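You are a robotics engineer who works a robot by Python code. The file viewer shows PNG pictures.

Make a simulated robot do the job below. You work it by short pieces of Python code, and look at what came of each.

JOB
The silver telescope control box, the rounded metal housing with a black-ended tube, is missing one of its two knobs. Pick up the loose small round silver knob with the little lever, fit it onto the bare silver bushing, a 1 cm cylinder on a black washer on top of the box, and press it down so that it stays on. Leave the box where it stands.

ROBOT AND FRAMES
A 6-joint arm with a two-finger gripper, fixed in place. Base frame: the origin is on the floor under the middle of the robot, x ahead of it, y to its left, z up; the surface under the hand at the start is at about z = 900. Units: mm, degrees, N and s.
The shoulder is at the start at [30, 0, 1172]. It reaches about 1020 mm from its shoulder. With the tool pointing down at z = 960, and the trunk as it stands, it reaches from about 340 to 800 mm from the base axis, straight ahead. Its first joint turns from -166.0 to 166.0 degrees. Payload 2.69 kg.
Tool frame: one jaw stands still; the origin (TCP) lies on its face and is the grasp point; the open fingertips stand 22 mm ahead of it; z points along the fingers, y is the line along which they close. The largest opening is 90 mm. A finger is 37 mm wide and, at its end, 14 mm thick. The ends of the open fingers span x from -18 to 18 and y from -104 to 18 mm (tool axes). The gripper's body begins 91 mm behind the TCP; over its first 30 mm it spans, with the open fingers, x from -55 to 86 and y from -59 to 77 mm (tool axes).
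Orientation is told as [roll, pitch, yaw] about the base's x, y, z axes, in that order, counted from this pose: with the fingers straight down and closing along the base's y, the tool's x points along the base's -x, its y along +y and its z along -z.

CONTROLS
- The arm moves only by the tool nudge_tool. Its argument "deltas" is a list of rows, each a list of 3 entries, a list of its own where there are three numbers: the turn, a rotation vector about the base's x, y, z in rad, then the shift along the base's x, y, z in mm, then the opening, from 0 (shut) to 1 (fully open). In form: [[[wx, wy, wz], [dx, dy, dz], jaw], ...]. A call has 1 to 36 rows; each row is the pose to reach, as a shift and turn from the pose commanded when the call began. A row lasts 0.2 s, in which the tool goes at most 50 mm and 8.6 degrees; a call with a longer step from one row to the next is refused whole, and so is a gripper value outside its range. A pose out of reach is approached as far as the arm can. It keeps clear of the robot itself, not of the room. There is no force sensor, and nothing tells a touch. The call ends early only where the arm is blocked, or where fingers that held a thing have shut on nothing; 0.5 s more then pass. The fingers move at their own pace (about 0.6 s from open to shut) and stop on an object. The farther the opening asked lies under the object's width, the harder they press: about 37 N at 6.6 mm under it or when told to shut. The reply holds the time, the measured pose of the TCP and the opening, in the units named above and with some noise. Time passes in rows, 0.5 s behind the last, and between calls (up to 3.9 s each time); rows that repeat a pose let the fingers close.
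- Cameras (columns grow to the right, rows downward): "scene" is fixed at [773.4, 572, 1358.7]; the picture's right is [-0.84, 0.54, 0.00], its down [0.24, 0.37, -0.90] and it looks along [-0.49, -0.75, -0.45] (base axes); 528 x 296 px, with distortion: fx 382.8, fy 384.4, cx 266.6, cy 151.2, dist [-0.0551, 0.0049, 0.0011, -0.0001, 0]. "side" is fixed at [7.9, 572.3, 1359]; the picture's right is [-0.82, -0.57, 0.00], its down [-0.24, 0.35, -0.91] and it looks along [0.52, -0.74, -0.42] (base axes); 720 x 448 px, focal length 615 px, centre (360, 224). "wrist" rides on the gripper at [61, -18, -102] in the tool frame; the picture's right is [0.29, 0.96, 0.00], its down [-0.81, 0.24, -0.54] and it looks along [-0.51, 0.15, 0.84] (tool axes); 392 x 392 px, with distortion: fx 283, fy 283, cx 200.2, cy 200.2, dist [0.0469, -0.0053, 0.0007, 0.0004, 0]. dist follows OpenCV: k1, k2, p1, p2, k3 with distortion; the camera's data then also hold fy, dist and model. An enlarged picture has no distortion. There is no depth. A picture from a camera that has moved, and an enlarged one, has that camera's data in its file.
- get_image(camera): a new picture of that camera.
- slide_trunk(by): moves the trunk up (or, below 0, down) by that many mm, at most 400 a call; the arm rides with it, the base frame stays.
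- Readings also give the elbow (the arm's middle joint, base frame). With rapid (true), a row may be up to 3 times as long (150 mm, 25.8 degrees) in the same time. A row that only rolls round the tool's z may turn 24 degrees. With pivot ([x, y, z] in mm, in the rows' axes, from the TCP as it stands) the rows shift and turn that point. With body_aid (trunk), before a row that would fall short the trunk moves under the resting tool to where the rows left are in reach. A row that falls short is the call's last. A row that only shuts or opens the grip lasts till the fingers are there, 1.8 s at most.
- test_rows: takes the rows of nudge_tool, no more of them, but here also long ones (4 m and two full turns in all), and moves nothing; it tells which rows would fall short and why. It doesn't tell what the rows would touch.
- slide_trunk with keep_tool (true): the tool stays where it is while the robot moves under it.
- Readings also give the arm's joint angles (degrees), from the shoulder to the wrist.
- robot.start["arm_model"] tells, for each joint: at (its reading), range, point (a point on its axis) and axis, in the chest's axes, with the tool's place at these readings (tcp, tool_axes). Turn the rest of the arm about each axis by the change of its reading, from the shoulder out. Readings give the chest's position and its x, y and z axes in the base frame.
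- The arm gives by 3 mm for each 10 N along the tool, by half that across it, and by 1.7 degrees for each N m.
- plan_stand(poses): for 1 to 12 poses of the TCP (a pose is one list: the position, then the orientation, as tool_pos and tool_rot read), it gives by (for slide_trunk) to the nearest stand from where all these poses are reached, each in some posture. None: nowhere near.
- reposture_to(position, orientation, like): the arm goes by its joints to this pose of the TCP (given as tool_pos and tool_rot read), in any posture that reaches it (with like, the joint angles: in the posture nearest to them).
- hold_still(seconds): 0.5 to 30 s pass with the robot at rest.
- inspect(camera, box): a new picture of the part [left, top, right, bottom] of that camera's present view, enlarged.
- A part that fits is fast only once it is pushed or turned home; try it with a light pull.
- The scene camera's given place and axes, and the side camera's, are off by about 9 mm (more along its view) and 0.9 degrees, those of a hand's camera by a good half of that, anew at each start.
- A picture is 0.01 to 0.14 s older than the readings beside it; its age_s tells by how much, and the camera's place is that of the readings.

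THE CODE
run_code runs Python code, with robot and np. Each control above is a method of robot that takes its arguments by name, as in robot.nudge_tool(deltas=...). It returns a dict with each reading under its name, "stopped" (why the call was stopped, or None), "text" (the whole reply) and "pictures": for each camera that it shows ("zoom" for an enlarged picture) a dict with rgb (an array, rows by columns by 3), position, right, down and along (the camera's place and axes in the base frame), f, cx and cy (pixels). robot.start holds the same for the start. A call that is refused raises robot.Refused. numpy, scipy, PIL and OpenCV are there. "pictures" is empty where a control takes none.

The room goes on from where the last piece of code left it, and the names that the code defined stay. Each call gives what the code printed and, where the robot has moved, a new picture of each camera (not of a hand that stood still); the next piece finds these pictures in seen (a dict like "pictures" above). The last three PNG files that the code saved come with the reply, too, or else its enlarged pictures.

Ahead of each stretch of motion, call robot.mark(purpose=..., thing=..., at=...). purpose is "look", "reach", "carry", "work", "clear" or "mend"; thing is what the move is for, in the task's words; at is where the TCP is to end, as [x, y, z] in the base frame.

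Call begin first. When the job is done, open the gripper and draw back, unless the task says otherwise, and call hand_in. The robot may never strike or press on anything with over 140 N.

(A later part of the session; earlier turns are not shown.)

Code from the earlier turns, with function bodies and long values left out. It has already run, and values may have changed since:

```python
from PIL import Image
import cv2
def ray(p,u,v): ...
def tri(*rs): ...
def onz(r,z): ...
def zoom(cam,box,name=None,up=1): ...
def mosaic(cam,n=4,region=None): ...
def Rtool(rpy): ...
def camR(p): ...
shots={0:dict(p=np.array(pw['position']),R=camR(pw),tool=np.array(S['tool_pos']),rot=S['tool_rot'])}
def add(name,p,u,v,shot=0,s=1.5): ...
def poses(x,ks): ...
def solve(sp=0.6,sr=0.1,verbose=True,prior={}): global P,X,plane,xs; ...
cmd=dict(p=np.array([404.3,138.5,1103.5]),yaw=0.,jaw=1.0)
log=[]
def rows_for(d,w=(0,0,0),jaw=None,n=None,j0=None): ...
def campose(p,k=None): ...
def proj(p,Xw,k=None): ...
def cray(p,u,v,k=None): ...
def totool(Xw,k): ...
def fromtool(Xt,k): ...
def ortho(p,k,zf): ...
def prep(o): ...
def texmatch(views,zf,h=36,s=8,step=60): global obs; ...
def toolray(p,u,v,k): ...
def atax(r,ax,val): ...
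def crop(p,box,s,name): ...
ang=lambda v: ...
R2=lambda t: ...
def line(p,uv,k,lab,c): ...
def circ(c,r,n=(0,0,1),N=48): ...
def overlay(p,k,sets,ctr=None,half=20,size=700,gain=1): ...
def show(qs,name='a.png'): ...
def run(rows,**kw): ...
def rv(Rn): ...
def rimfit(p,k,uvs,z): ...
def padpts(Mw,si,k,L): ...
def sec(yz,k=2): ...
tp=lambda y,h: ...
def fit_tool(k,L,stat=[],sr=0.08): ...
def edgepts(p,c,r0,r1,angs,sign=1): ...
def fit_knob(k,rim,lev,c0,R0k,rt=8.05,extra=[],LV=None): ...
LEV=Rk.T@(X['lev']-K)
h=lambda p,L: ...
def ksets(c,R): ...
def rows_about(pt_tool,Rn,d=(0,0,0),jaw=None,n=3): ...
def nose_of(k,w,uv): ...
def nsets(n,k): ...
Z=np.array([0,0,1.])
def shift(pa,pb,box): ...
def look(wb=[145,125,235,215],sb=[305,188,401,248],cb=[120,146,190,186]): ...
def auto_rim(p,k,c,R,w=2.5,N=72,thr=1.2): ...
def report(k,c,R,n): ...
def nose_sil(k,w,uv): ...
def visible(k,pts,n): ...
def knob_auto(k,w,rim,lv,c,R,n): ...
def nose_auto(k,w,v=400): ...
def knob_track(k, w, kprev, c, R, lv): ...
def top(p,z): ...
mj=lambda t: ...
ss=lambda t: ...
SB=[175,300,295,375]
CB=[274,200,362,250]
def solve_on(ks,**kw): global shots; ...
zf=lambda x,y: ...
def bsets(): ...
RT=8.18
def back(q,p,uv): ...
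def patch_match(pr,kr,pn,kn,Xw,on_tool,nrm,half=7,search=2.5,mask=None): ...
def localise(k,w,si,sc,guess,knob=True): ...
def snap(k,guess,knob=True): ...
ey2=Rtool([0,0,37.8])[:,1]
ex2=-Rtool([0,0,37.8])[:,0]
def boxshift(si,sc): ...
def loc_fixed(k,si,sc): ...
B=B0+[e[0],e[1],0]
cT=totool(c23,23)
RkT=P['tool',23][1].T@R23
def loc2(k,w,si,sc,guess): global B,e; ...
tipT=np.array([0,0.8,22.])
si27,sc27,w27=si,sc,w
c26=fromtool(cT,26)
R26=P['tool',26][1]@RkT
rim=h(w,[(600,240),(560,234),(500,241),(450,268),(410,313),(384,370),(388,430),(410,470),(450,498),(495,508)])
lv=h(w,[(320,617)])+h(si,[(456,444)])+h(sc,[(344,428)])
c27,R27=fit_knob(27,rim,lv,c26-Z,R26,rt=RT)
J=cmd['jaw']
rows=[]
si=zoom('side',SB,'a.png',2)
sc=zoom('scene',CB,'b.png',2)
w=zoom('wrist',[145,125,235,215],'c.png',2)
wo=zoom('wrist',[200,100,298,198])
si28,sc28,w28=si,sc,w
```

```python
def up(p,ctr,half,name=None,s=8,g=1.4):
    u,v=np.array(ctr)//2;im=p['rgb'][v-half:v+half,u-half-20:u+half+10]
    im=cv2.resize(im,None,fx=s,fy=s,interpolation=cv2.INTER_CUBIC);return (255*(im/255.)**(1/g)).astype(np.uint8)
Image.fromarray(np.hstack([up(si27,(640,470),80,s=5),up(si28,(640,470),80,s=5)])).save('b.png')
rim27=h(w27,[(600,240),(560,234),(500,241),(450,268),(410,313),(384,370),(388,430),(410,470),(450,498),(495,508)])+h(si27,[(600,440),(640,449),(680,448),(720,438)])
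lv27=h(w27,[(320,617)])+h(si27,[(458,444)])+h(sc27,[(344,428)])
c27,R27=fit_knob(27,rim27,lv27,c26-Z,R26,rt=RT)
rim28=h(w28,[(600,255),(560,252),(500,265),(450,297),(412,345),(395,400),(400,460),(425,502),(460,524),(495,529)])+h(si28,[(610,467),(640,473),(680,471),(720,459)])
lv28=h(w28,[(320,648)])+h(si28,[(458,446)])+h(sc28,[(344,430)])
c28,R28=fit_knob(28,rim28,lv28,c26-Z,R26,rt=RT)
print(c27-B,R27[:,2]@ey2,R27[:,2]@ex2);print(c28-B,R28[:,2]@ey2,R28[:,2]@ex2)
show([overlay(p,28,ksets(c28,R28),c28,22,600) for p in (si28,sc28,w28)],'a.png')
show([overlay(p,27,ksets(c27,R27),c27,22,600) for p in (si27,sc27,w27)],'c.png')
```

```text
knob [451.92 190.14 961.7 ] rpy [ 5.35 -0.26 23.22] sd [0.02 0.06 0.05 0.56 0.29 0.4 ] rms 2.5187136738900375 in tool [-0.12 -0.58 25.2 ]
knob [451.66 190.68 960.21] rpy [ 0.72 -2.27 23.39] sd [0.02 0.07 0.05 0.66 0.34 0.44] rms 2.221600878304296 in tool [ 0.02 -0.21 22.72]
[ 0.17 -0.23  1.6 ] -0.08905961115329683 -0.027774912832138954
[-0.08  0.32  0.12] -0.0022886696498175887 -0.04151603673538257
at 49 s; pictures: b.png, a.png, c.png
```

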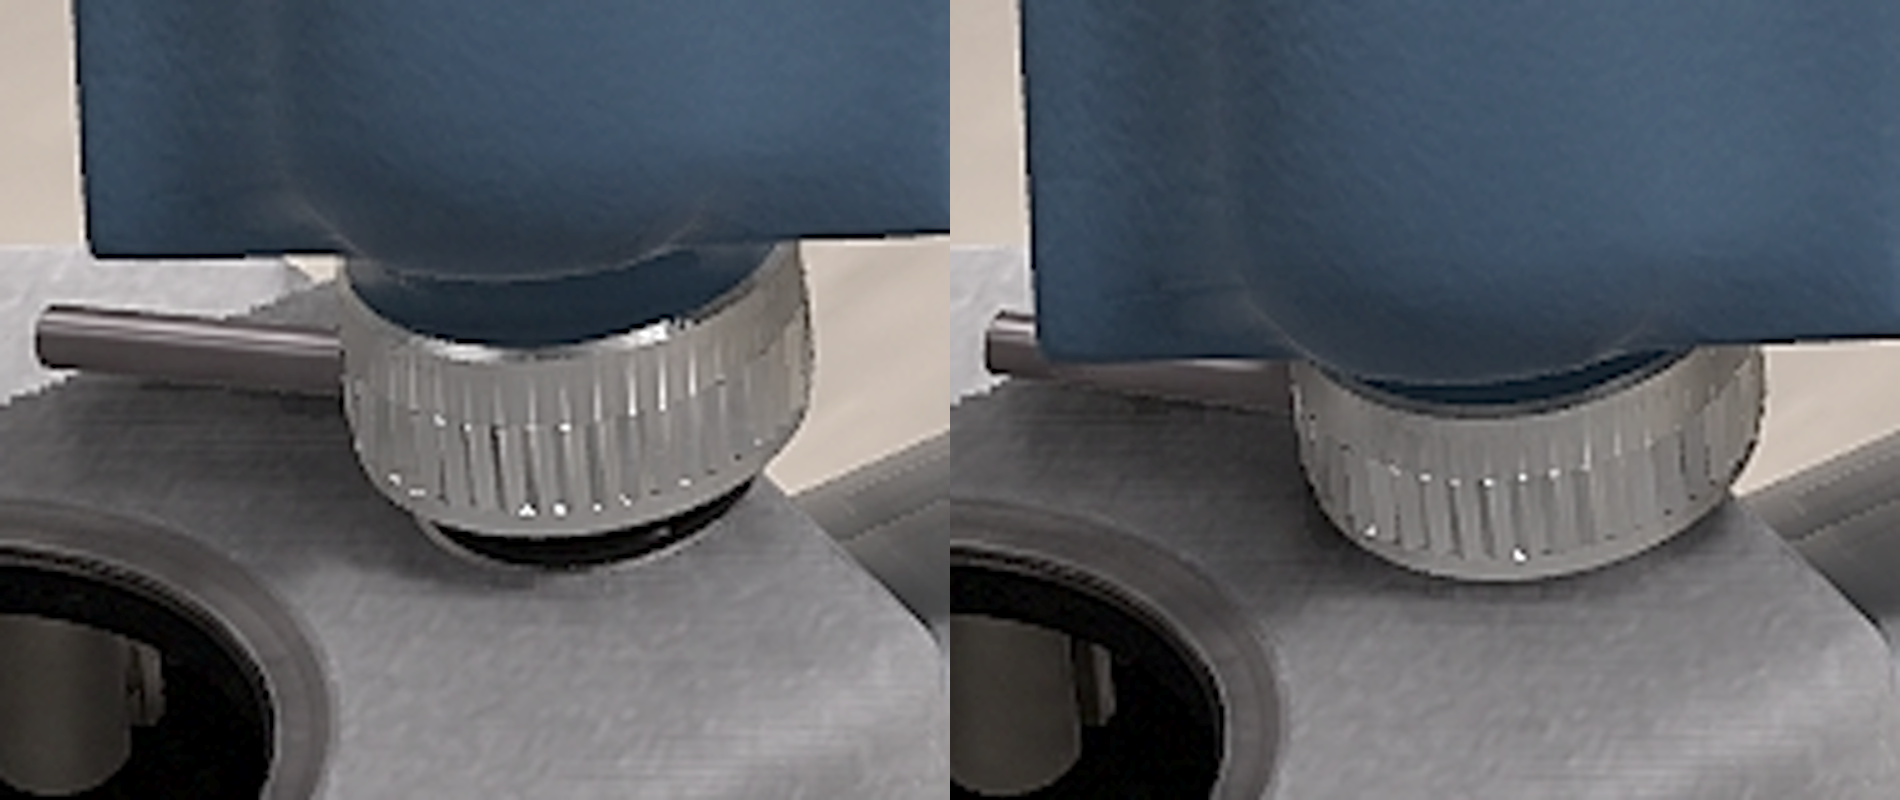

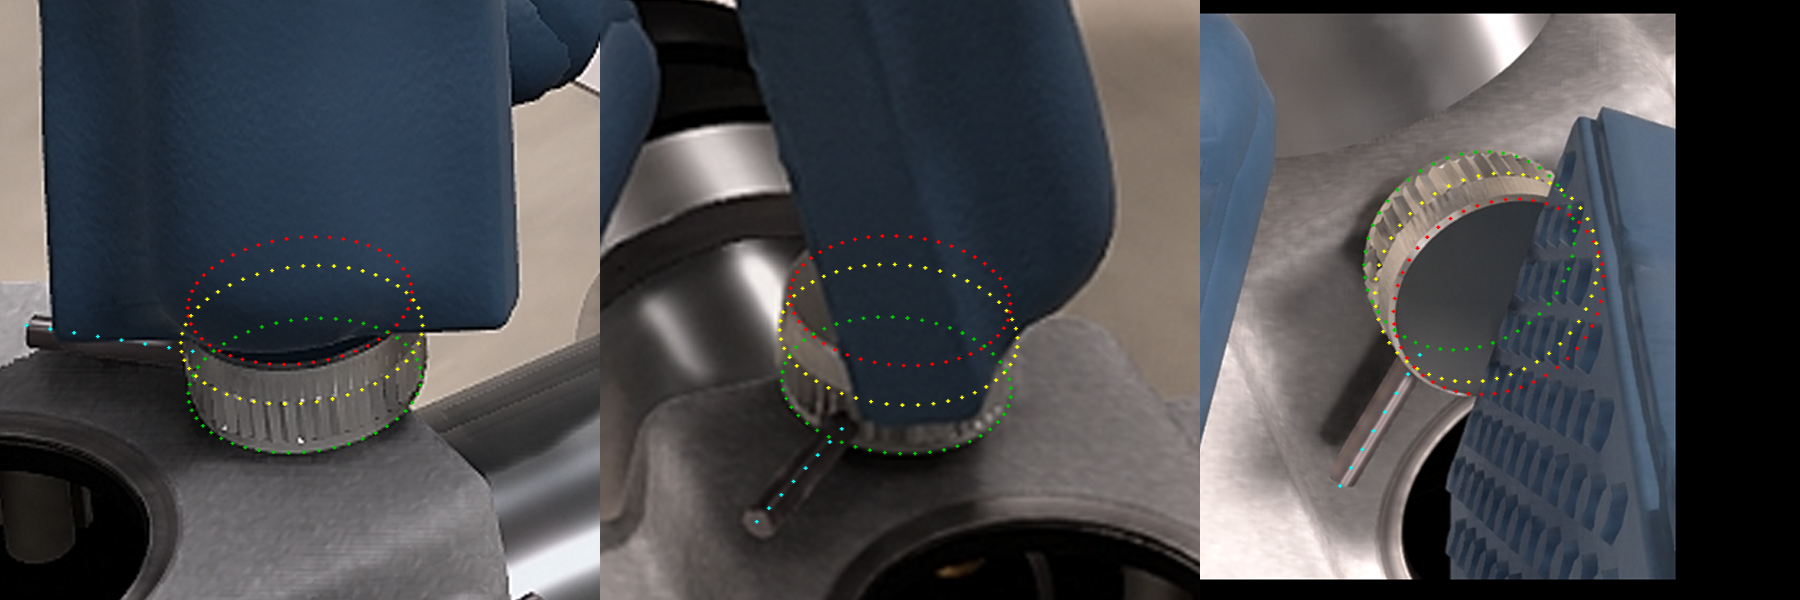

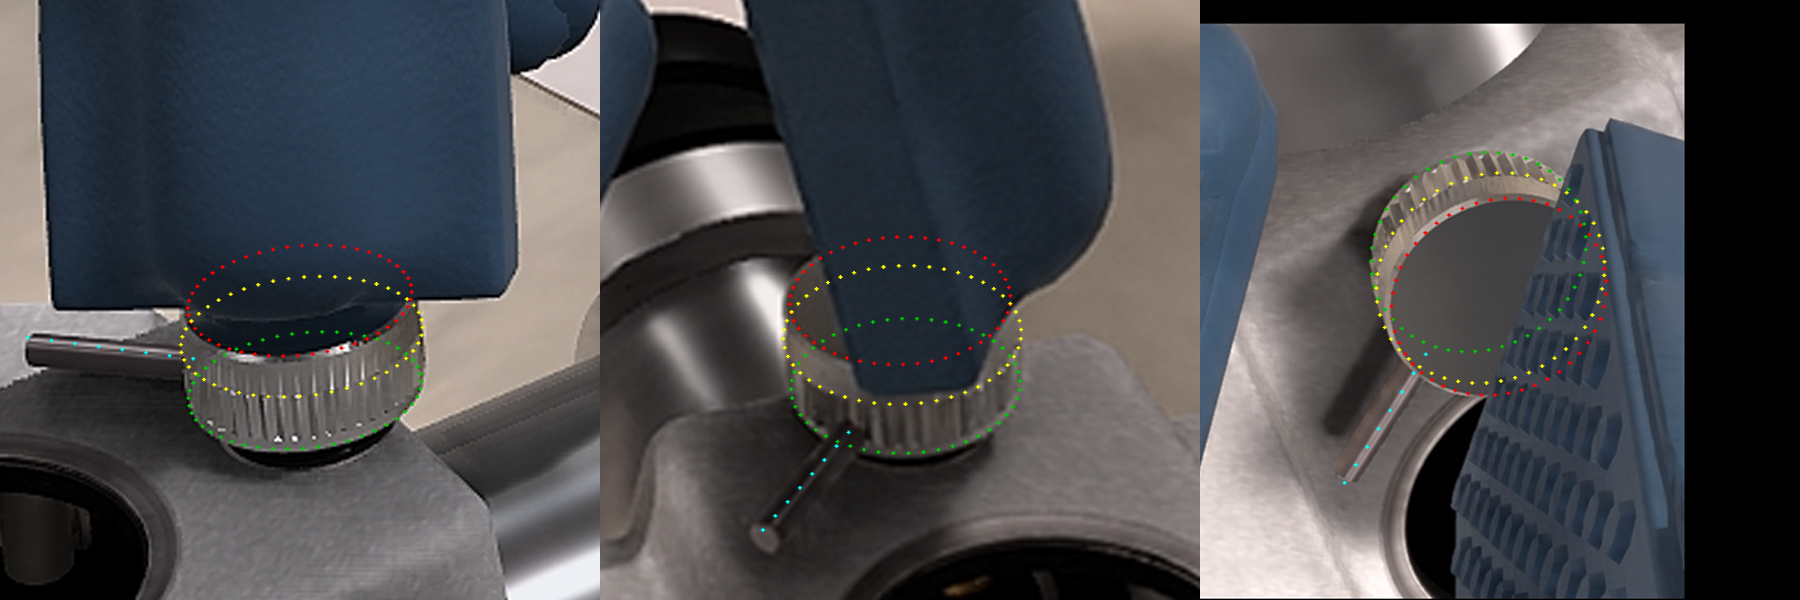

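```python
J=cmd['jaw'];rows=[]
for dz,dy in [(1.8,-0.22),(5.5,-0.7),(9.3,-1.15),(11.8,-1.2),(13.0,-0.6)]:
    rows.append([[0,0,0],(ey2*dy+Z*dz).tolist(),J])
robot.mark(purpose='work',thing='small round silver knob',at=(cmd['p']+rows[-1][1]).round(1).tolist())
r=run(rows)
si=zoom('side',SB,'a.png',2); sc=zoom('scene',CB,'b.png',2); w=zoom('wrist',[145,125,235,215],'c.png',2); wo=zoom('wrist',[200,100,298,198])
si29,sc29,w29=si,sc,w
loc2(29,wo,si,sc,cmd['p']+[-.8,-1.4,1.9])
print(P['tool',29][0],B, fromtool([0,-.3,22],29)-B)
```

```text
t: 50.4
tool_pos: [454.8, 184.9, 985.0]
tool_rot: [16.3, -0.1, 37.7]
opening: 18.7
joint angles: [-15.9, 30.1, 0.0, 115.7, 22.7, 42.5, -39.8]
elbow: [256.9, 65.0, 1502.1]
joints allow a turn about the tool's z of: [210.0, -130.0]
trunk travel left (down, up): [-240.0, 300.0]
chest position: [3.4, 1.0, 1171.5]
chest axes: [[1.0, 0.0, -0.0028], [0.0, 1.0, -0.0008], [0.0028, 0.0008, 1.0]]
stopped None cmd [455.61 187.61 983.46] [16.4   0.   37.85] 17.4
shot 29 tcp by cam [453.81 185.93 984.99] [16.29 -0.04 37.65]
box dx dy yaw dz [ 0.48 -1.1   0.38 -0.02] [('k2', np.float32(0.89), [-0.2, 0.1]), ('k2', np.float32(0.88), [0.0, 0.0]), ('lev2', np.float32(0.97), [0.3, -0.1]), ('lev2', np.float32(0.98), [-0.2, 0.0]), ('L1', np.float32(0.97), [0.2, -0.1]), ('L4', np.float32(0.99), [-0.0, -0.1]), ('hole', np.float32(0.83), [0.0, -0.1]), ('hole', np.float32(0.86), [0.0, 0.2]), ('tube', np.float32(0.99), [-0.4, 0.2]), ('tube', np.float32(0.38), [0.4, -3.0])]
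tool 29 [453.81 185.93 984.99] [0. 0. 0. 0. 0. 0.] rms 0.0
tool 29 [454.97 185.76 985.12] [ 1.16 -0.17  0.14 -0.    0.    0.  ] rms 0.5253229503666665
tool 29 [454.98 185.78 985.12] [ 1.17 -0.15  0.14 -0.    0.    0.  ] rms 0.5518840755544437
ncc [0.99 1.   0.99 0.96] offset to cmd [-0.63 -1.83  1.66]
[454.98 185.78 985.12] [451.76 190.35 960.09] [-0.37  0.1   3.83]
at 50 s; pictures: scene, wrist, side, a.png, b.png, c.png
```

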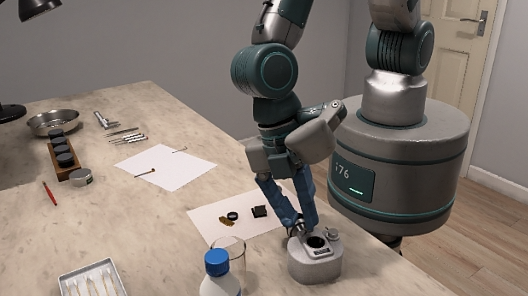

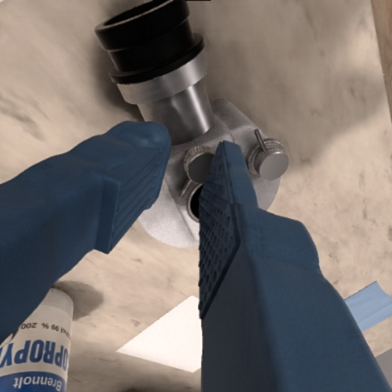

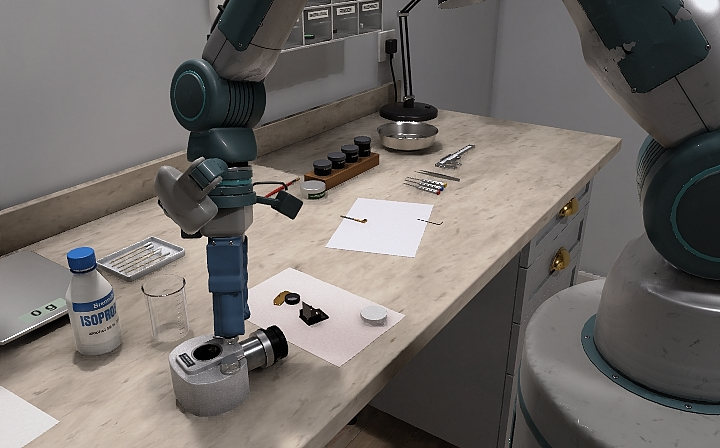

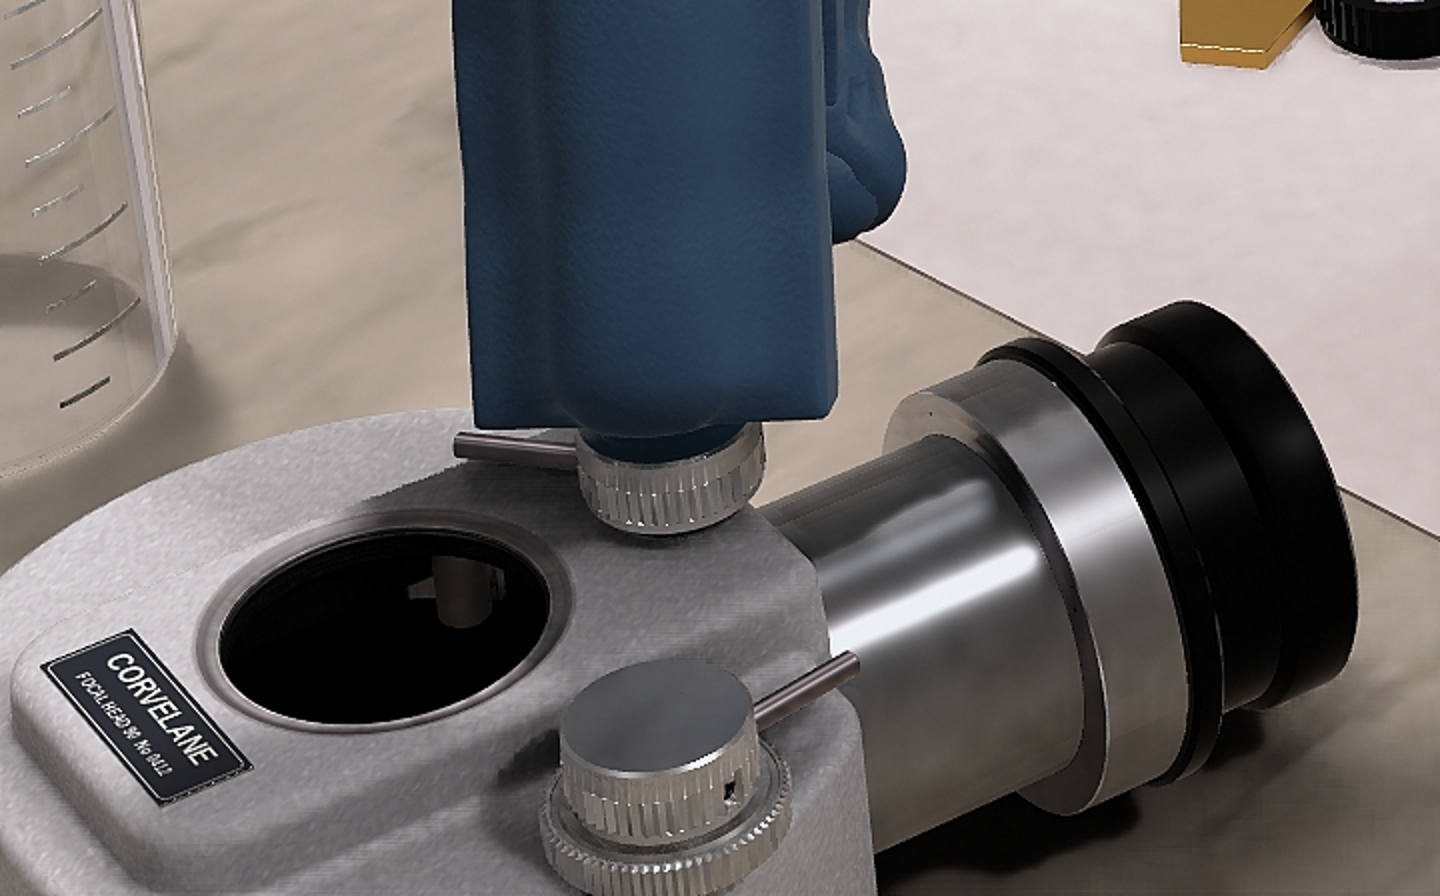

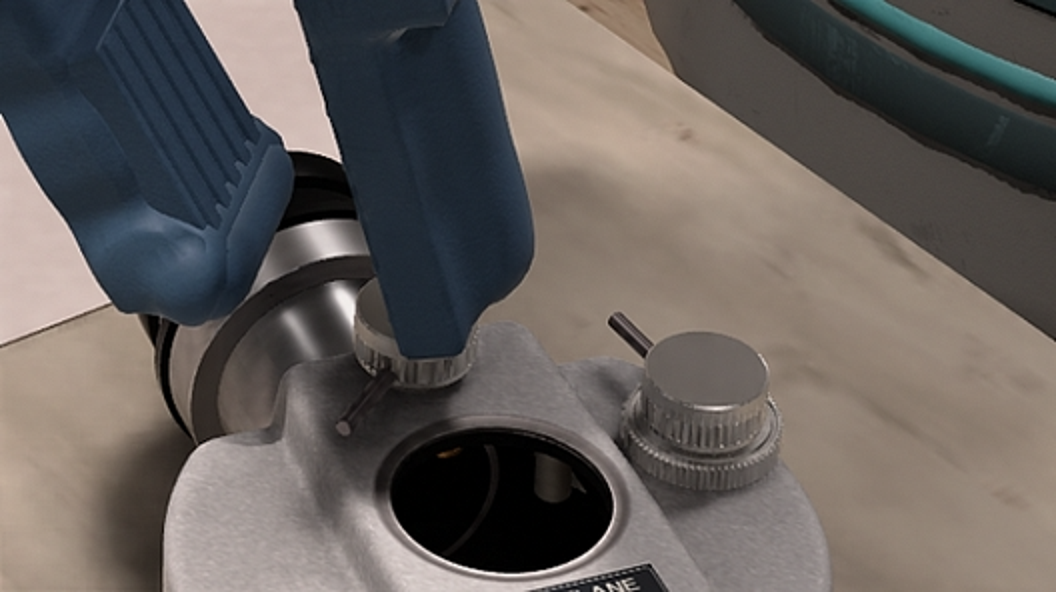

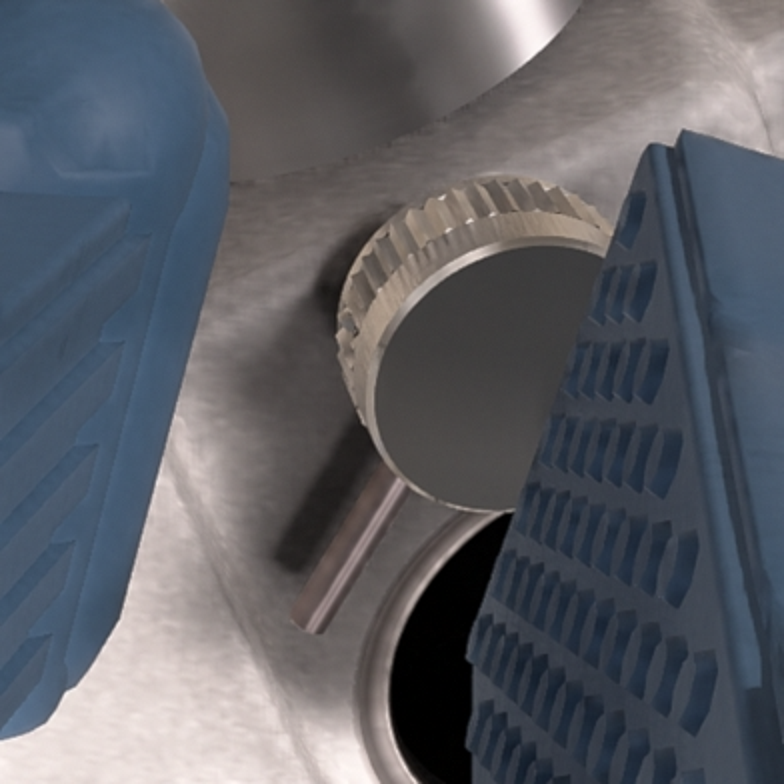

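```python
rim29=h(w29,[(600,256),(560,246),(500,250),(450,272),(405,315),(378,365),(375,420),(398,470),(440,501),(495,513)])+h(si29,[(600,453),(640,463),(680,461),(720,448)])
lv29=h(w29,[(305,627)])+h(si29,[(458,444)])+h(sc29,[(344,428)])
c29,R29=fit_knob(29,rim29,lv29,c26-Z,R26,rt=RT)
print(c29-B,R29[:,2]@ey2,R29[:,2]@ex2)
show([overlay(p,29,ksets(c29,R29),c29,22,600) for p in (si29,sc29,w29)],'a.png')
Image.fromarray(np.hstack([up(p,(640,470),60,s=4) for p in (si27,si28,si29)])).save('b.png')
t,Q=P['tool',29]
# pinch geometry
for zc in (10.5,11.5,12.5,13.5):
    tt=c29-Q@[0,-8.6,zc]
    for nn in ([-24.35,8.8],[-22.8,8.4]):
        n_=tt+Q@[0,*nn]-c29;f_=tt+Q@[0,-.3,22]-c29
        print(zc,nn,'nose',round(n_@ey2,2),round(n_[2],2),'tip',round(f_@ey2,2),round(f_[2],2),'rimA y',((c29+8.5*ey2-tt)@Q)[1].round(2))
for k in range(16,25): print(k,shots[k]['cmd'],log[k-1]['opening'] if k-1<len(log) else None)
```

```text
knob [451.69 190.67 961.19] rpy [ 1.1  -0.21 23.35] sd [0.02 0.05 0.04 0.51 0.28 0.39] rms 0.8159882593322894 in tool [-0.37 -1.07 24.62]
[-0.07  0.33  1.1 ] -0.01766537046785256 -0.008372779172569279
10.5 [-24.35, 8.8] nose -15.59 -2.79 tip 11.19 -8.71 rimA y -0.44
10.5 [-22.8, 8.4] nose -14.22 -1.97 tip 11.19 -8.71 rimA y -0.44
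11.5 [-24.35, 8.8] nose -15.87 -1.83 tip 10.91 -7.75 rimA y -0.44
11.5 [-22.8, 8.4] nose -14.5 -1.01 tip 10.91 -7.75 rimA y -0.44
12.5 [-24.35, 8.8] nose -16.16 -0.87 tip 10.63 -6.79 rimA y -0.44
12.5 [-22.8, 8.4] nose -14.78 -0.05 tip 10.63 -6.79 rimA y -0.44
13.5 [-24.35, 8.8] nose -16.44 0.09 tip 10.35 -5.83 rimA y -0.44
13.5 [-22.8, 8.4] nose -15.06 0.91 tip 10.35 -5.83 rimA y -0.44
16 [ 574.93 -198.04  919.88] 15.1
17 [ 574.93 -198.04  924.88] 15.1
18 [ 454.22  182.88 1002.36] 15.1
19 [449.76 195.29 983.26] 15.1
20 [449.66 195.67 978.26] 14.9
21 [449.71 195.82 973.26] 14.9
22 [449.49 196.1  968.76] 14.9
23 [449.71 195.82 975.66] 15.3
24 [450.45 195.18 991.84] 15.3
at 50 s; pictures: a.png, b.png
```

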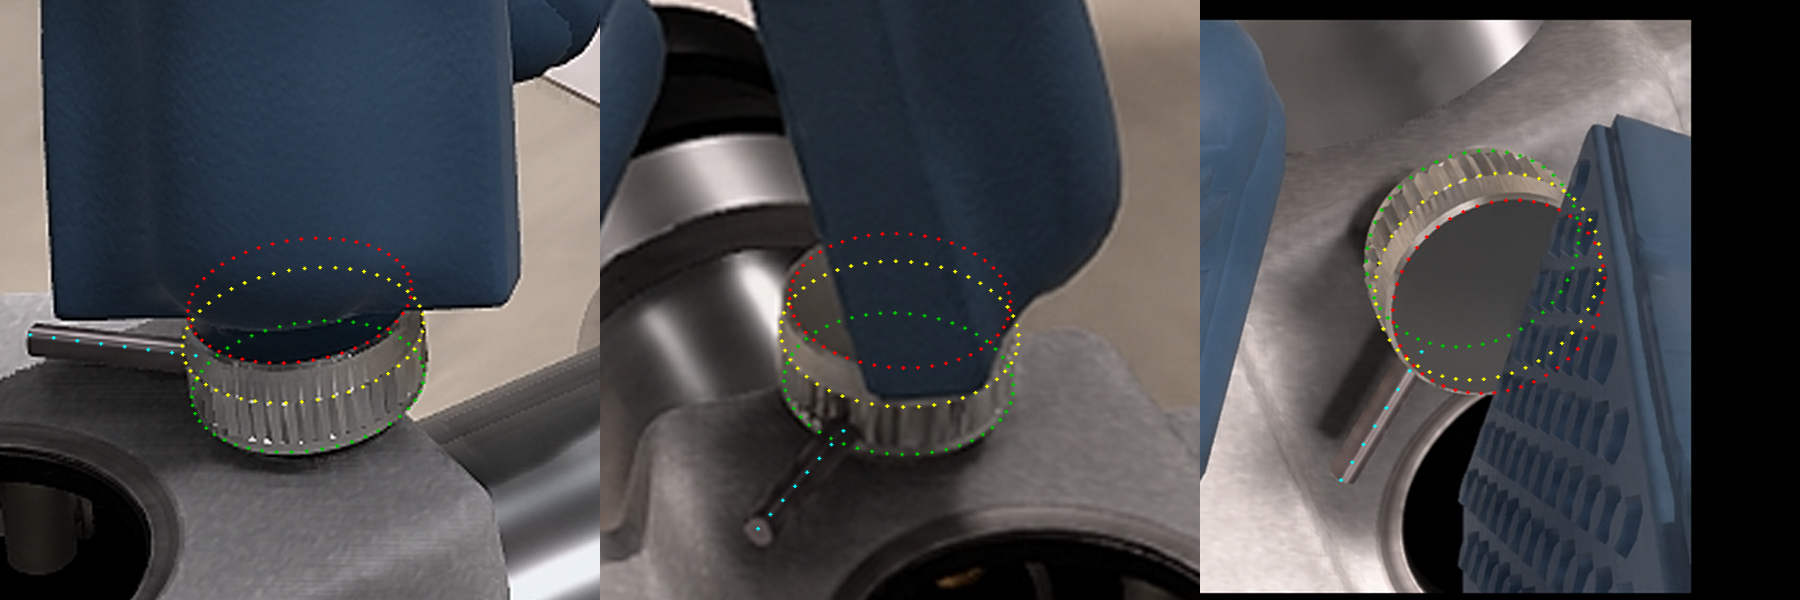

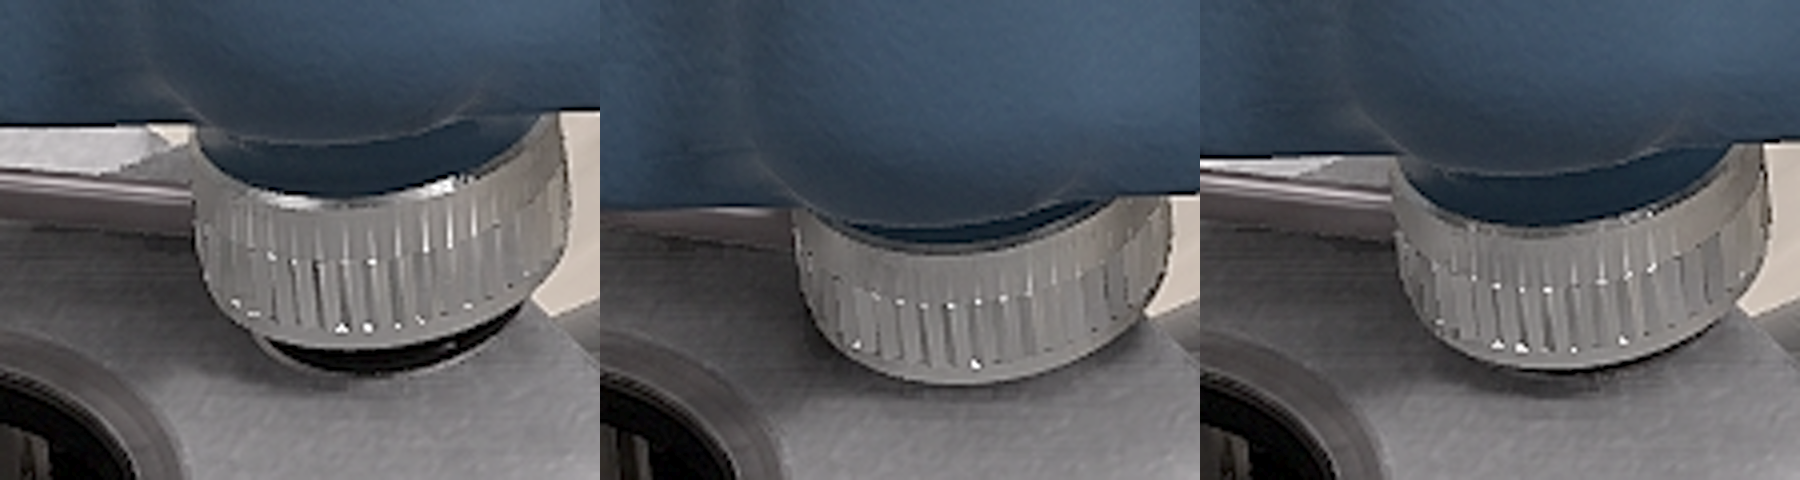

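```python
t,Q=P['tool',29]
tt=c29-Q@[0,-8.35,11.6]
d=tt-(cmd['p']+[-.7,-1.7,1.9]);print(d,d@ey2,d@ex2)
J=cmd['jaw'];rows=[]
for sl,sz in [(0.18,0),(0.55,0.02),(0.86,0.15),(0.98,0.5),(1,0.85),(1,1)]:
    rows.append([[0,0,0],[d[0]*sl,d[1]*sl,d[2]*sz],J])
    tq=t+rows[-1][1];n_=tq+Q@[0,-24.35,8.8]-c29;f_=tq+Q@[0,-.3,22]-c29
    print('nose c',round(n_@ey2,2),round(n_[2],2),'tip',round(f_@ey2,2),round(f_[2],2))
robot.mark(purpose='reach',thing='small round silver knob',at=(cmd['p']+rows[-1][1]).round(1).tolist())
r=run(rows)
si=zoom('side',SB,'a.png',2); sc=zoom('scene',CB,'b.png',2); w=zoom('wrist',[145,125,235,215],'c.png',2); wo=zoom('wrist',[190,100,288,198])
si30,sc30,w30=si,sc,w
loc2(30,wo,si,sc,cmd['p']+[-.7,-1.7,1.9])
print(P['tool',30][0],B, totool(c29,30))
```

```text
[ -6.13   8.53 -10.69] 10.498812075947844 0.38136611242515284
nose c -24.9 8.65 tip 1.89 2.73
nose c -21.01 8.44 tip 5.78 2.52
nose c -17.76 7.05 tip 9.03 1.13
nose c -16.5 3.31 tip 10.29 -2.62
nose c -16.29 -0.44 tip 10.5 -6.36
nose c -16.29 -2.04 tip 10.5 -7.96
t: 52.1
tool_pos: [449.7, 194.3, 974.9]
tool_rot: [16.3, -0.1, 37.8]
opening: 18.7
joint angles: [-17.1, 31.0, 0.0, 116.4, 23.7, 40.8, -39.8]
elbow: [264.4, 71.1, 1499.7]
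joints allow a turn about the tool's z of: [210.0, -130.0]
trunk travel left (down, up): [-240.0, 300.0]
chest position: [3.4, 1.0, 1171.5]
chest axes: [[1.0, 0.0, -0.0028], [0.0, 1.0, -0.0008], [0.0028, 0.0008, 1.0]]
stopped None cmd [449.48 196.14 972.77] [16.4   0.   37.85] 17.4
shot 30 tcp by cam [448.94 195.75 975.46] [16.34  0.03 37.68]
box dx dy yaw dz [ 0.48 -1.1   0.36 -0.03] [('k2', np.float32(0.73), [-0.2, 0.1]), ('k2', np.float32(0.87), [0.0, 0.1]), ('lev2', np.float32(0.97), [0.3, -0.0]), ('lev2', np.float32(0.76), [-0.2, -0.2]), ('L1', np.float32(0.98), [0.1, -0.1]), ('L4', np.float32(0.98), [-0.0, -0.1]), ('hole', np.float32(0.78), [0.0, -0.1]), ('hole', np.float32(0.77), [0.0, 0.2]), ('tube', np.float32(0.98), [-0.4, 0.2]), ('tube', np.float32(0.36), [0.1, -2.0])]
tool 30 [448.94 195.75 975.46] [0. 0. 0. 0. 0. 0.] rms 0.0
tool 30 [449.34 194.57 974.85] [ 0.39 -1.18 -0.61 -0.    0.   -0.  ] rms 0.6511966028130959
tool 30 [449.34 194.55 974.84] [ 0.4  -1.2  -0.62 -0.    0.   -0.  ] rms 0.6484946714719033
ncc [0.98 0.99 0.99 0.85] offset to cmd [-0.14 -1.59  2.07]
[449.34 194.55 974.84] [451.76 190.35 960.09] [ 0.5  -8.16 11.83]
at 52 s; pictures: scene, wrist, side, a.png, b.png, c.png
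```

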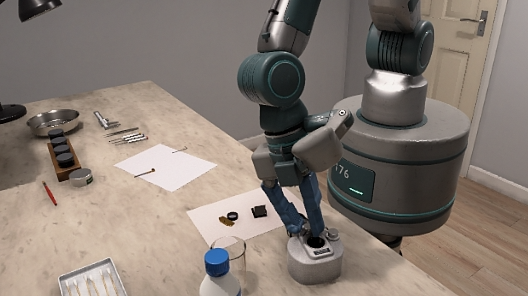

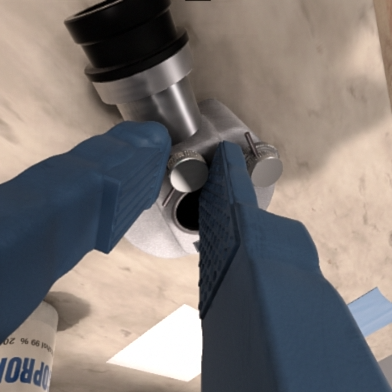

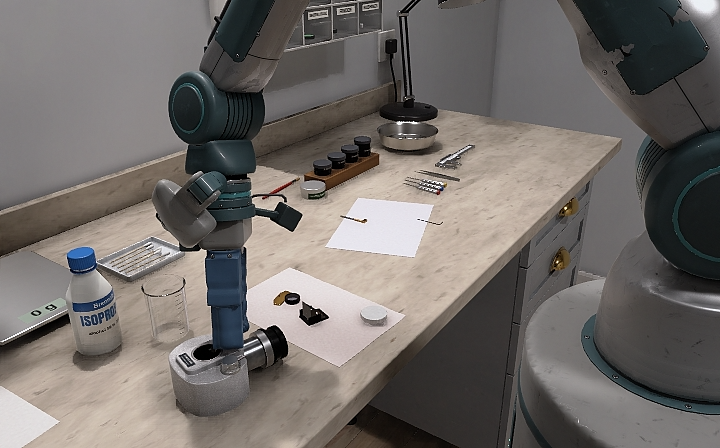

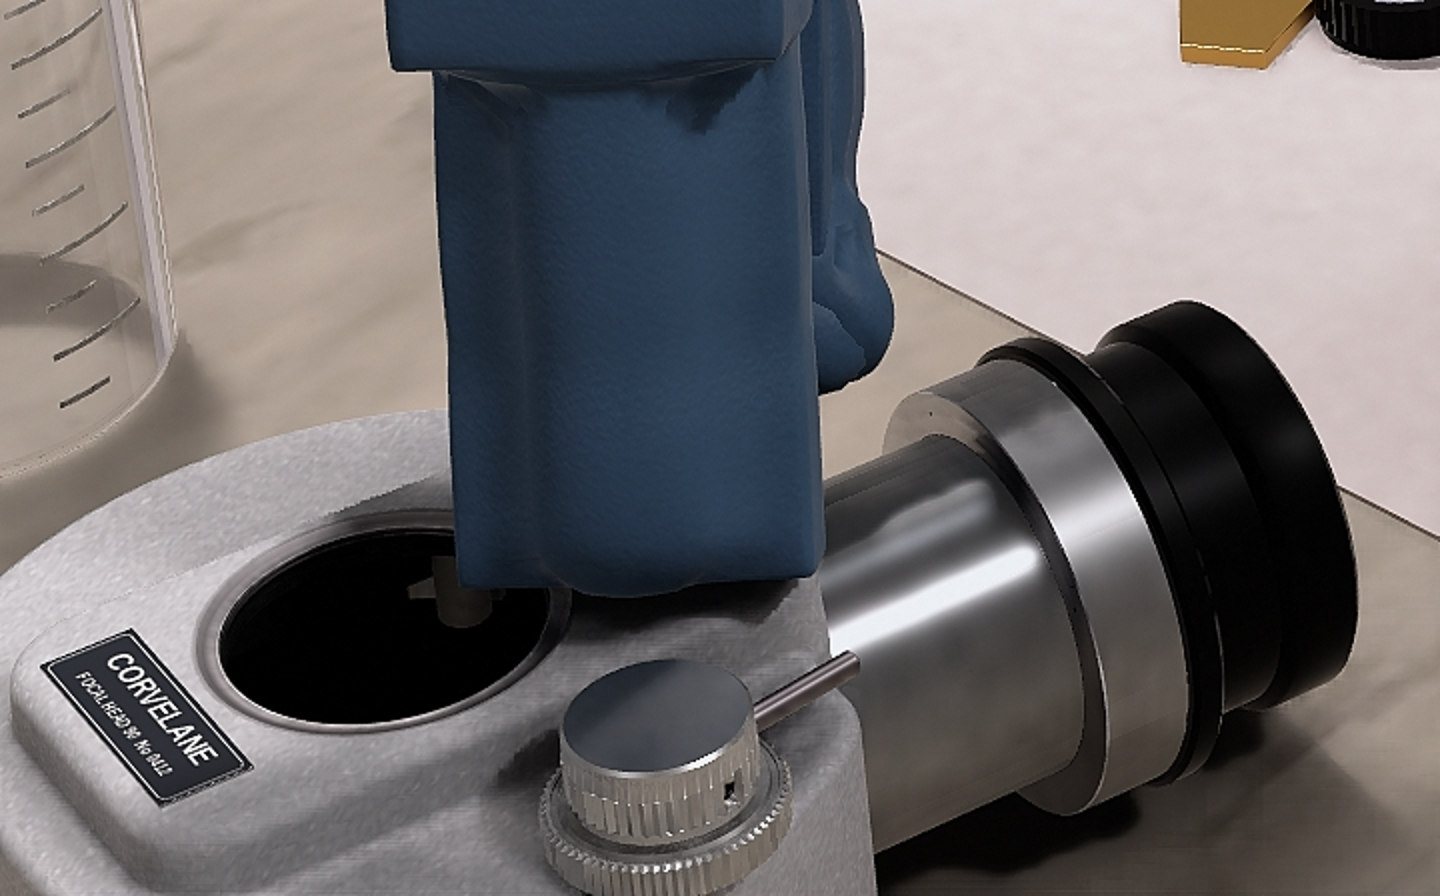

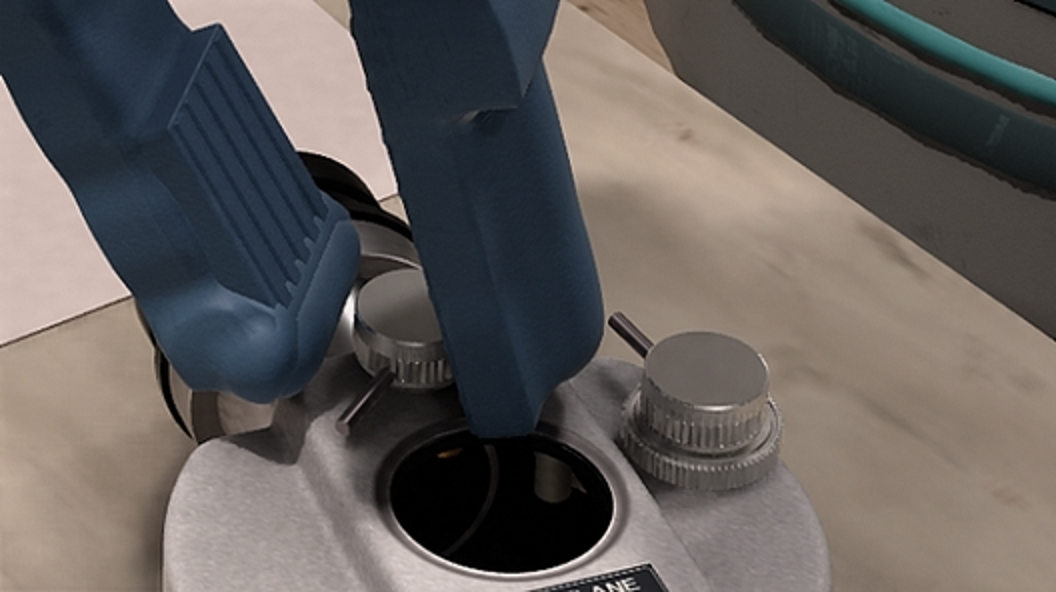

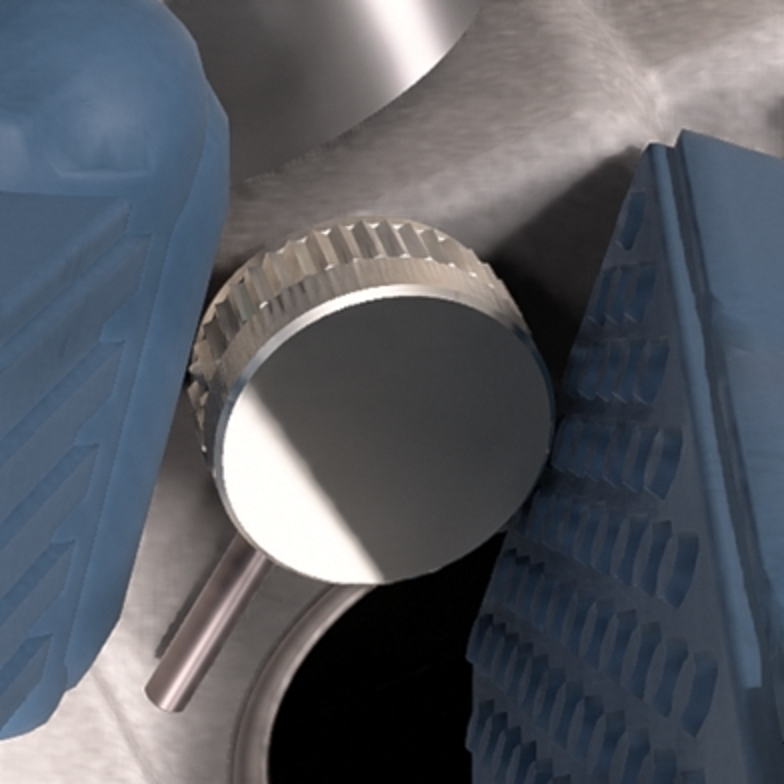

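```python
robot.mark(purpose='work',thing='small round silver knob (light check pull)',at=(cmd['p']+Z).round(1).tolist())
r=run([[[0,0,0],[0,0,0],14.33/90]])
si=zoom('side',SB); sc=zoom('scene',CB,'b.png',2); w=zoom('wrist',[145,125,235,215],'c.png',2); wo=zoom('wrist',[190,100,288,198])
si31,sc31,w31,wo31=si,sc,w,wo
loc2(31,wo,si,sc,P['tool',30][0])
print(P['tool',31][0]-P['tool',30][0])
def shift(pa,pb,box):
    l,t_,r_,b=[x//2 for x in box]
    f=lambda p:cv2.GaussianBlur(np.log(p['rgb'].astype(np.float32).mean(2)+10),(0,0),.8)
    A=f(pa)[t_:b,l:r_];Bm=f(pb);M=np.array([[1,0,l],[0,1,t_]],np.float32)
    cc,M=cv2.findTransformECC(A,Bm,M,cv2.MOTION_TRANSLATION,(3,200,1e-6),None,1)
    o,Rc=campose(pb,31);s=pb['f']/((B-o)@Rc[:,2])
    return np.round((M[:,2]-[l,t_])/s,3).tolist(),round(cc,3)
def cmpall(a,b):
    (sa,ca,wa),(sb,cb,wb)=a,b
    for n,pa,pb,bx in [('knob/scene',ca,cb,(385,325,440,392)),('lever/scene',ca,cb,(328,385,385,442)),('finger/scene',ca,cb,(480,320,610,450)),('finger/side',sa,sb,(440,520,840,610)),('knob2/scene',ca,cb,(630,380,790,500)),('knob2/side',sa,sb,(540,760,800,890)),('tube/side',sa,sb,(1100,280,1380,500)),('knob/wrist',wa,wb,(300,205,480,330)),('lever/wrist',wa,wb,(170,620,240,725))]:
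        try: print(n,shift(pa,pb,bx))
        except Exception as e: print(n,'fail')
cmpall((si30,sc30,w30),(si31,sc31,w31))
```

```text
t: 53.0
tool_pos: [449.6, 193.9, 974.5]
tool_rot: [16.3, 0.0, 37.7]
opening: 14.7
joint angles: [-17.1, 31.1, 0.0, 116.4, 23.6, 40.8, -39.7]
elbow: [261.8, 71.7, 1500.2]
joints allow a turn about the tool's z of: [210.0, -130.0]
trunk travel left (down, up): [-240.0, 300.0]
chest position: [3.5, 1.0, 1171.5]
chest axes: [[1.0, 0.0, -0.0029], [0.0, 1.0, -0.0008], [0.0029, 0.0008, 1.0]]
stopped None cmd [449.48 196.14 972.77] [16.4   0.   37.85] 14.329999999999998
shot 31 tcp by cam [448.92 195.27 974.99] [16.31  0.16 37.67]
box dx dy yaw dz [-0.18 -1.28 -0.22 -0.01] [('k2', np.float32(0.73), [0.1, -0.2]), ('k2', np.float32(0.87), [0.0, -0.0]), ('lev2', np.float32(0.97), [-0.2, 0.1]), ('lev2', np.float32(0.75), [-0.1, -0.3]), ('L1', np.float32(0.97), [-0.0, 0.0]), ('L4', np.float32(0.99), [-0.1, 0.0]), ('hole', np.float32(0.78), [0.1, 0.2]), ('hole', np.float32(0.76), [-0.1, 0.0]), ('tube', np.float32(0.98), [-0.0, 0.1]), ('tube', np.float32(0.54), [0.1, -2.6])]
tool 31 [448.92 195.27 974.99] [0. 0. 0. 0. 0. 0.] rms 0.0
tool 31 [448.93 194.37 974.32] [ 0.01 -0.9  -0.67 -0.    0.    0.  ] rms 0.5116145079065009
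tool 31 [448.93 194.35 974.34] [ 0.01 -0.92 -0.65 -0.    0.    0.  ] rms 0.5334311723436297
ncc [0.98 0.99 0.99 0.89] offset to cmd [-0.55 -1.79  1.57]
[-0.42 -0.2  -0.49]
knob/scene ([0.459, -0.249], 0.933)
lever/scene ([0.541, -0.485], 0.785)
finger/scene ([0.439, 0.043], 0.991)
finger/side ([0.501, 0.462], 0.983)
knob2/scene ([0.242, -0.062], 0.975)
knob2/side ([0.117, 0.204], 0.968)
tube/side ([0.792, 0.361], 0.999)
knob/wrist ([0.648, 0.195], 0.956)
lever/wrist ([-3.244, 4.099], 0.4)
at 53 s; pictures: scene, wrist, side, b.png, c.png
```

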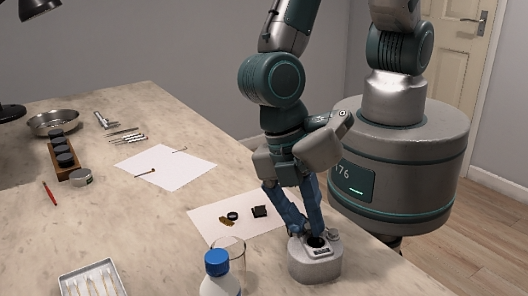

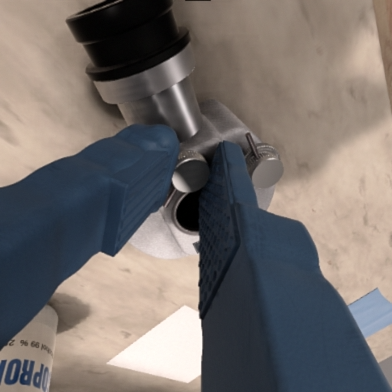

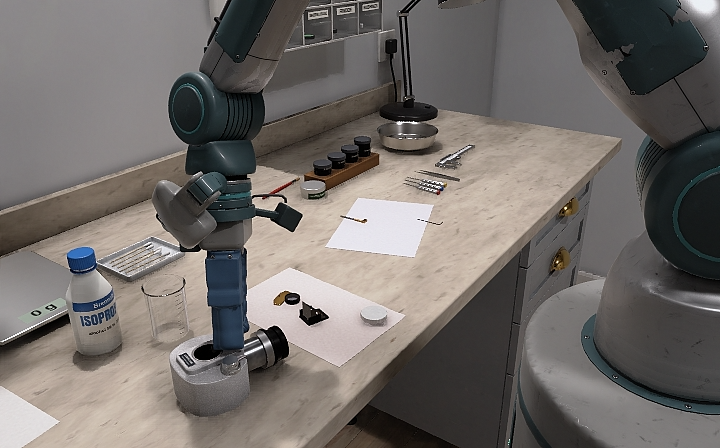

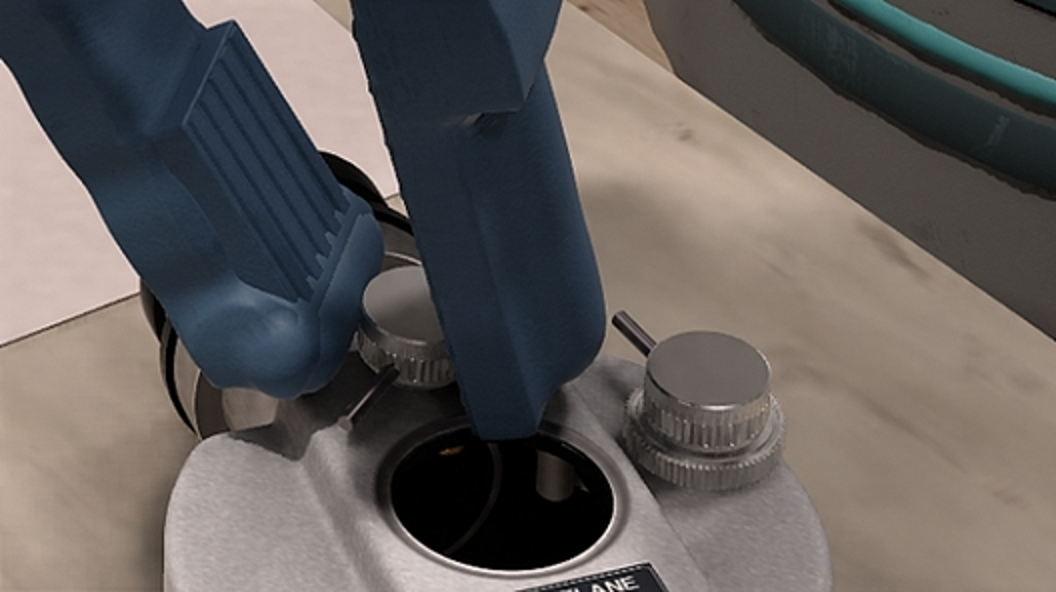

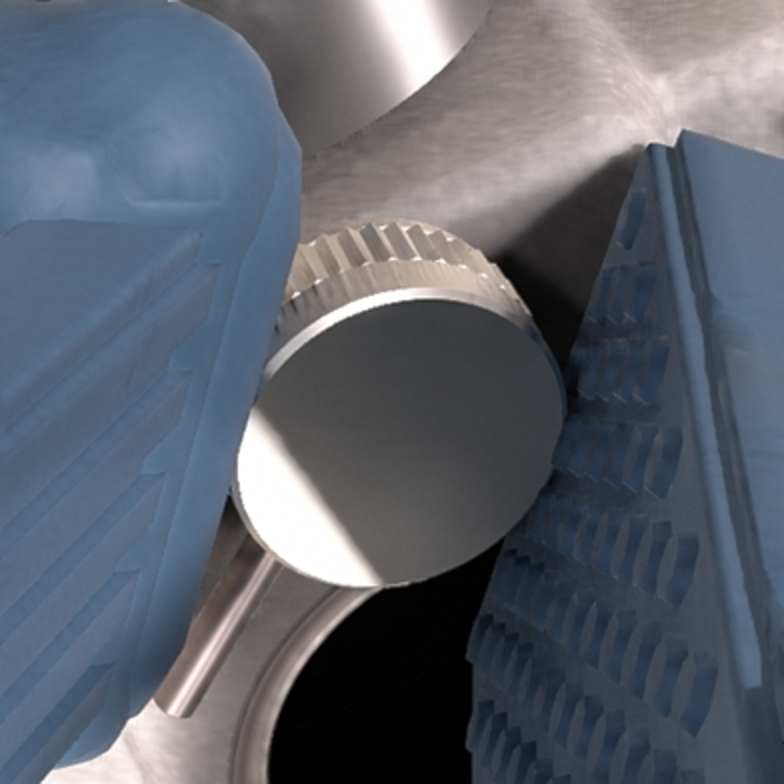

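```python
r=run(rows_for([0.07,-0.09,0.9],n=2))
si=zoom('side',SB); sc=zoom('scene',CB,'b.png',2); w=zoom('wrist',[145,125,235,215],'c.png',2); wo=zoom('wrist',[190,100,288,198])
si32,sc32,w32,wo32=si,sc,w,wo
loc2(32,wo,si,sc,P['tool',31][0])
print(P['tool',32][0]-P['tool',31][0])
cmpall((si31,sc31,w31),(si32,sc32,w32))
```

```text
t: 53.7
tool_pos: [449.0, 194.6, 975.0]
tool_rot: [16.3, 0.2, 37.7]
opening: 15.1
joint angles: [-17.2, 30.9, 0.0, 116.3, 23.4, 41.1, -39.4]
elbow: [261.8, 71.7, 1500.2]
joints allow a turn about the tool's z of: [210.0, -130.0]
trunk travel left (down, up): [-240.0, 300.0]
chest position: [3.4, 1.0, 1171.5]
chest axes: [[1.0, 0.0, -0.0028], [0.0, 1.0, -0.0007], [0.0028, 0.0007, 1.0]]
stopped None cmd [449.55 196.05 973.67] [16.4   0.   37.85] 14.329999999999998
shot 32 tcp by cam [449.89 194.32 974.55] [16.29  0.18 37.68]
box dx dy yaw dz [-0.14 -1.3  -0.22  0.  ] [('k2', np.float32(0.75), [-0.0, -0.1]), ('k2', np.float32(0.87), [0.1, 0.2]), ('lev2', np.float32(0.97), [0.0, -0.1]), ('lev2', np.float32(0.74), [-0.3, -0.3]), ('L1', np.float32(0.97), [-0.1, 0.1]), ('L4', np.float32(0.99), [0.1, 0.1]), ('hole', np.float32(0.79), [0.1, -0.0]), ('hole', np.float32(0.78), [-0.0, 0.0]), ('tube', np.float32(0.98), [-0.1, 0.1]), ('tube', np.float32(0.57), [0.1, -1.9])]
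tool 32 [449.89 194.32 974.55] [0. 0. 0. 0. 0. 0.] rms 0.0
tool 32 [449.11 194.51 975.55] [-0.78  0.19  1.   -0.    0.01 -0.  ] rms 0.6355559510348575
tool 32 [449.11 194.51 975.54] [-0.78  0.18  0.99 -0.    0.   -0.  ] rms 0.578370284535042
ncc [0.99 0.99 0.99 0.9 ] offset to cmd [-0.44 -1.54  1.87]
[0.18 0.16 1.19]
knob/scene ([-0.021, -0.975], 0.895)
lever/scene ([-0.024, -0.674], 0.888)
finger/scene ([-0.284, -0.391], 0.968)
finger/side ([-0.167, -0.891], 0.935)
knob2/scene ([-0.042, 0.006], 0.988)
knob2/side ([0.006, -0.041], 0.987)
tube/side ([-0.025, -0.034], 1.0)
knob/wrist ([-0.147, -0.088], 0.979)
lever/wrist ([-0.151, -0.003], 0.977)
at 54 s; pictures: scene, wrist, side, b.png, c.png
```

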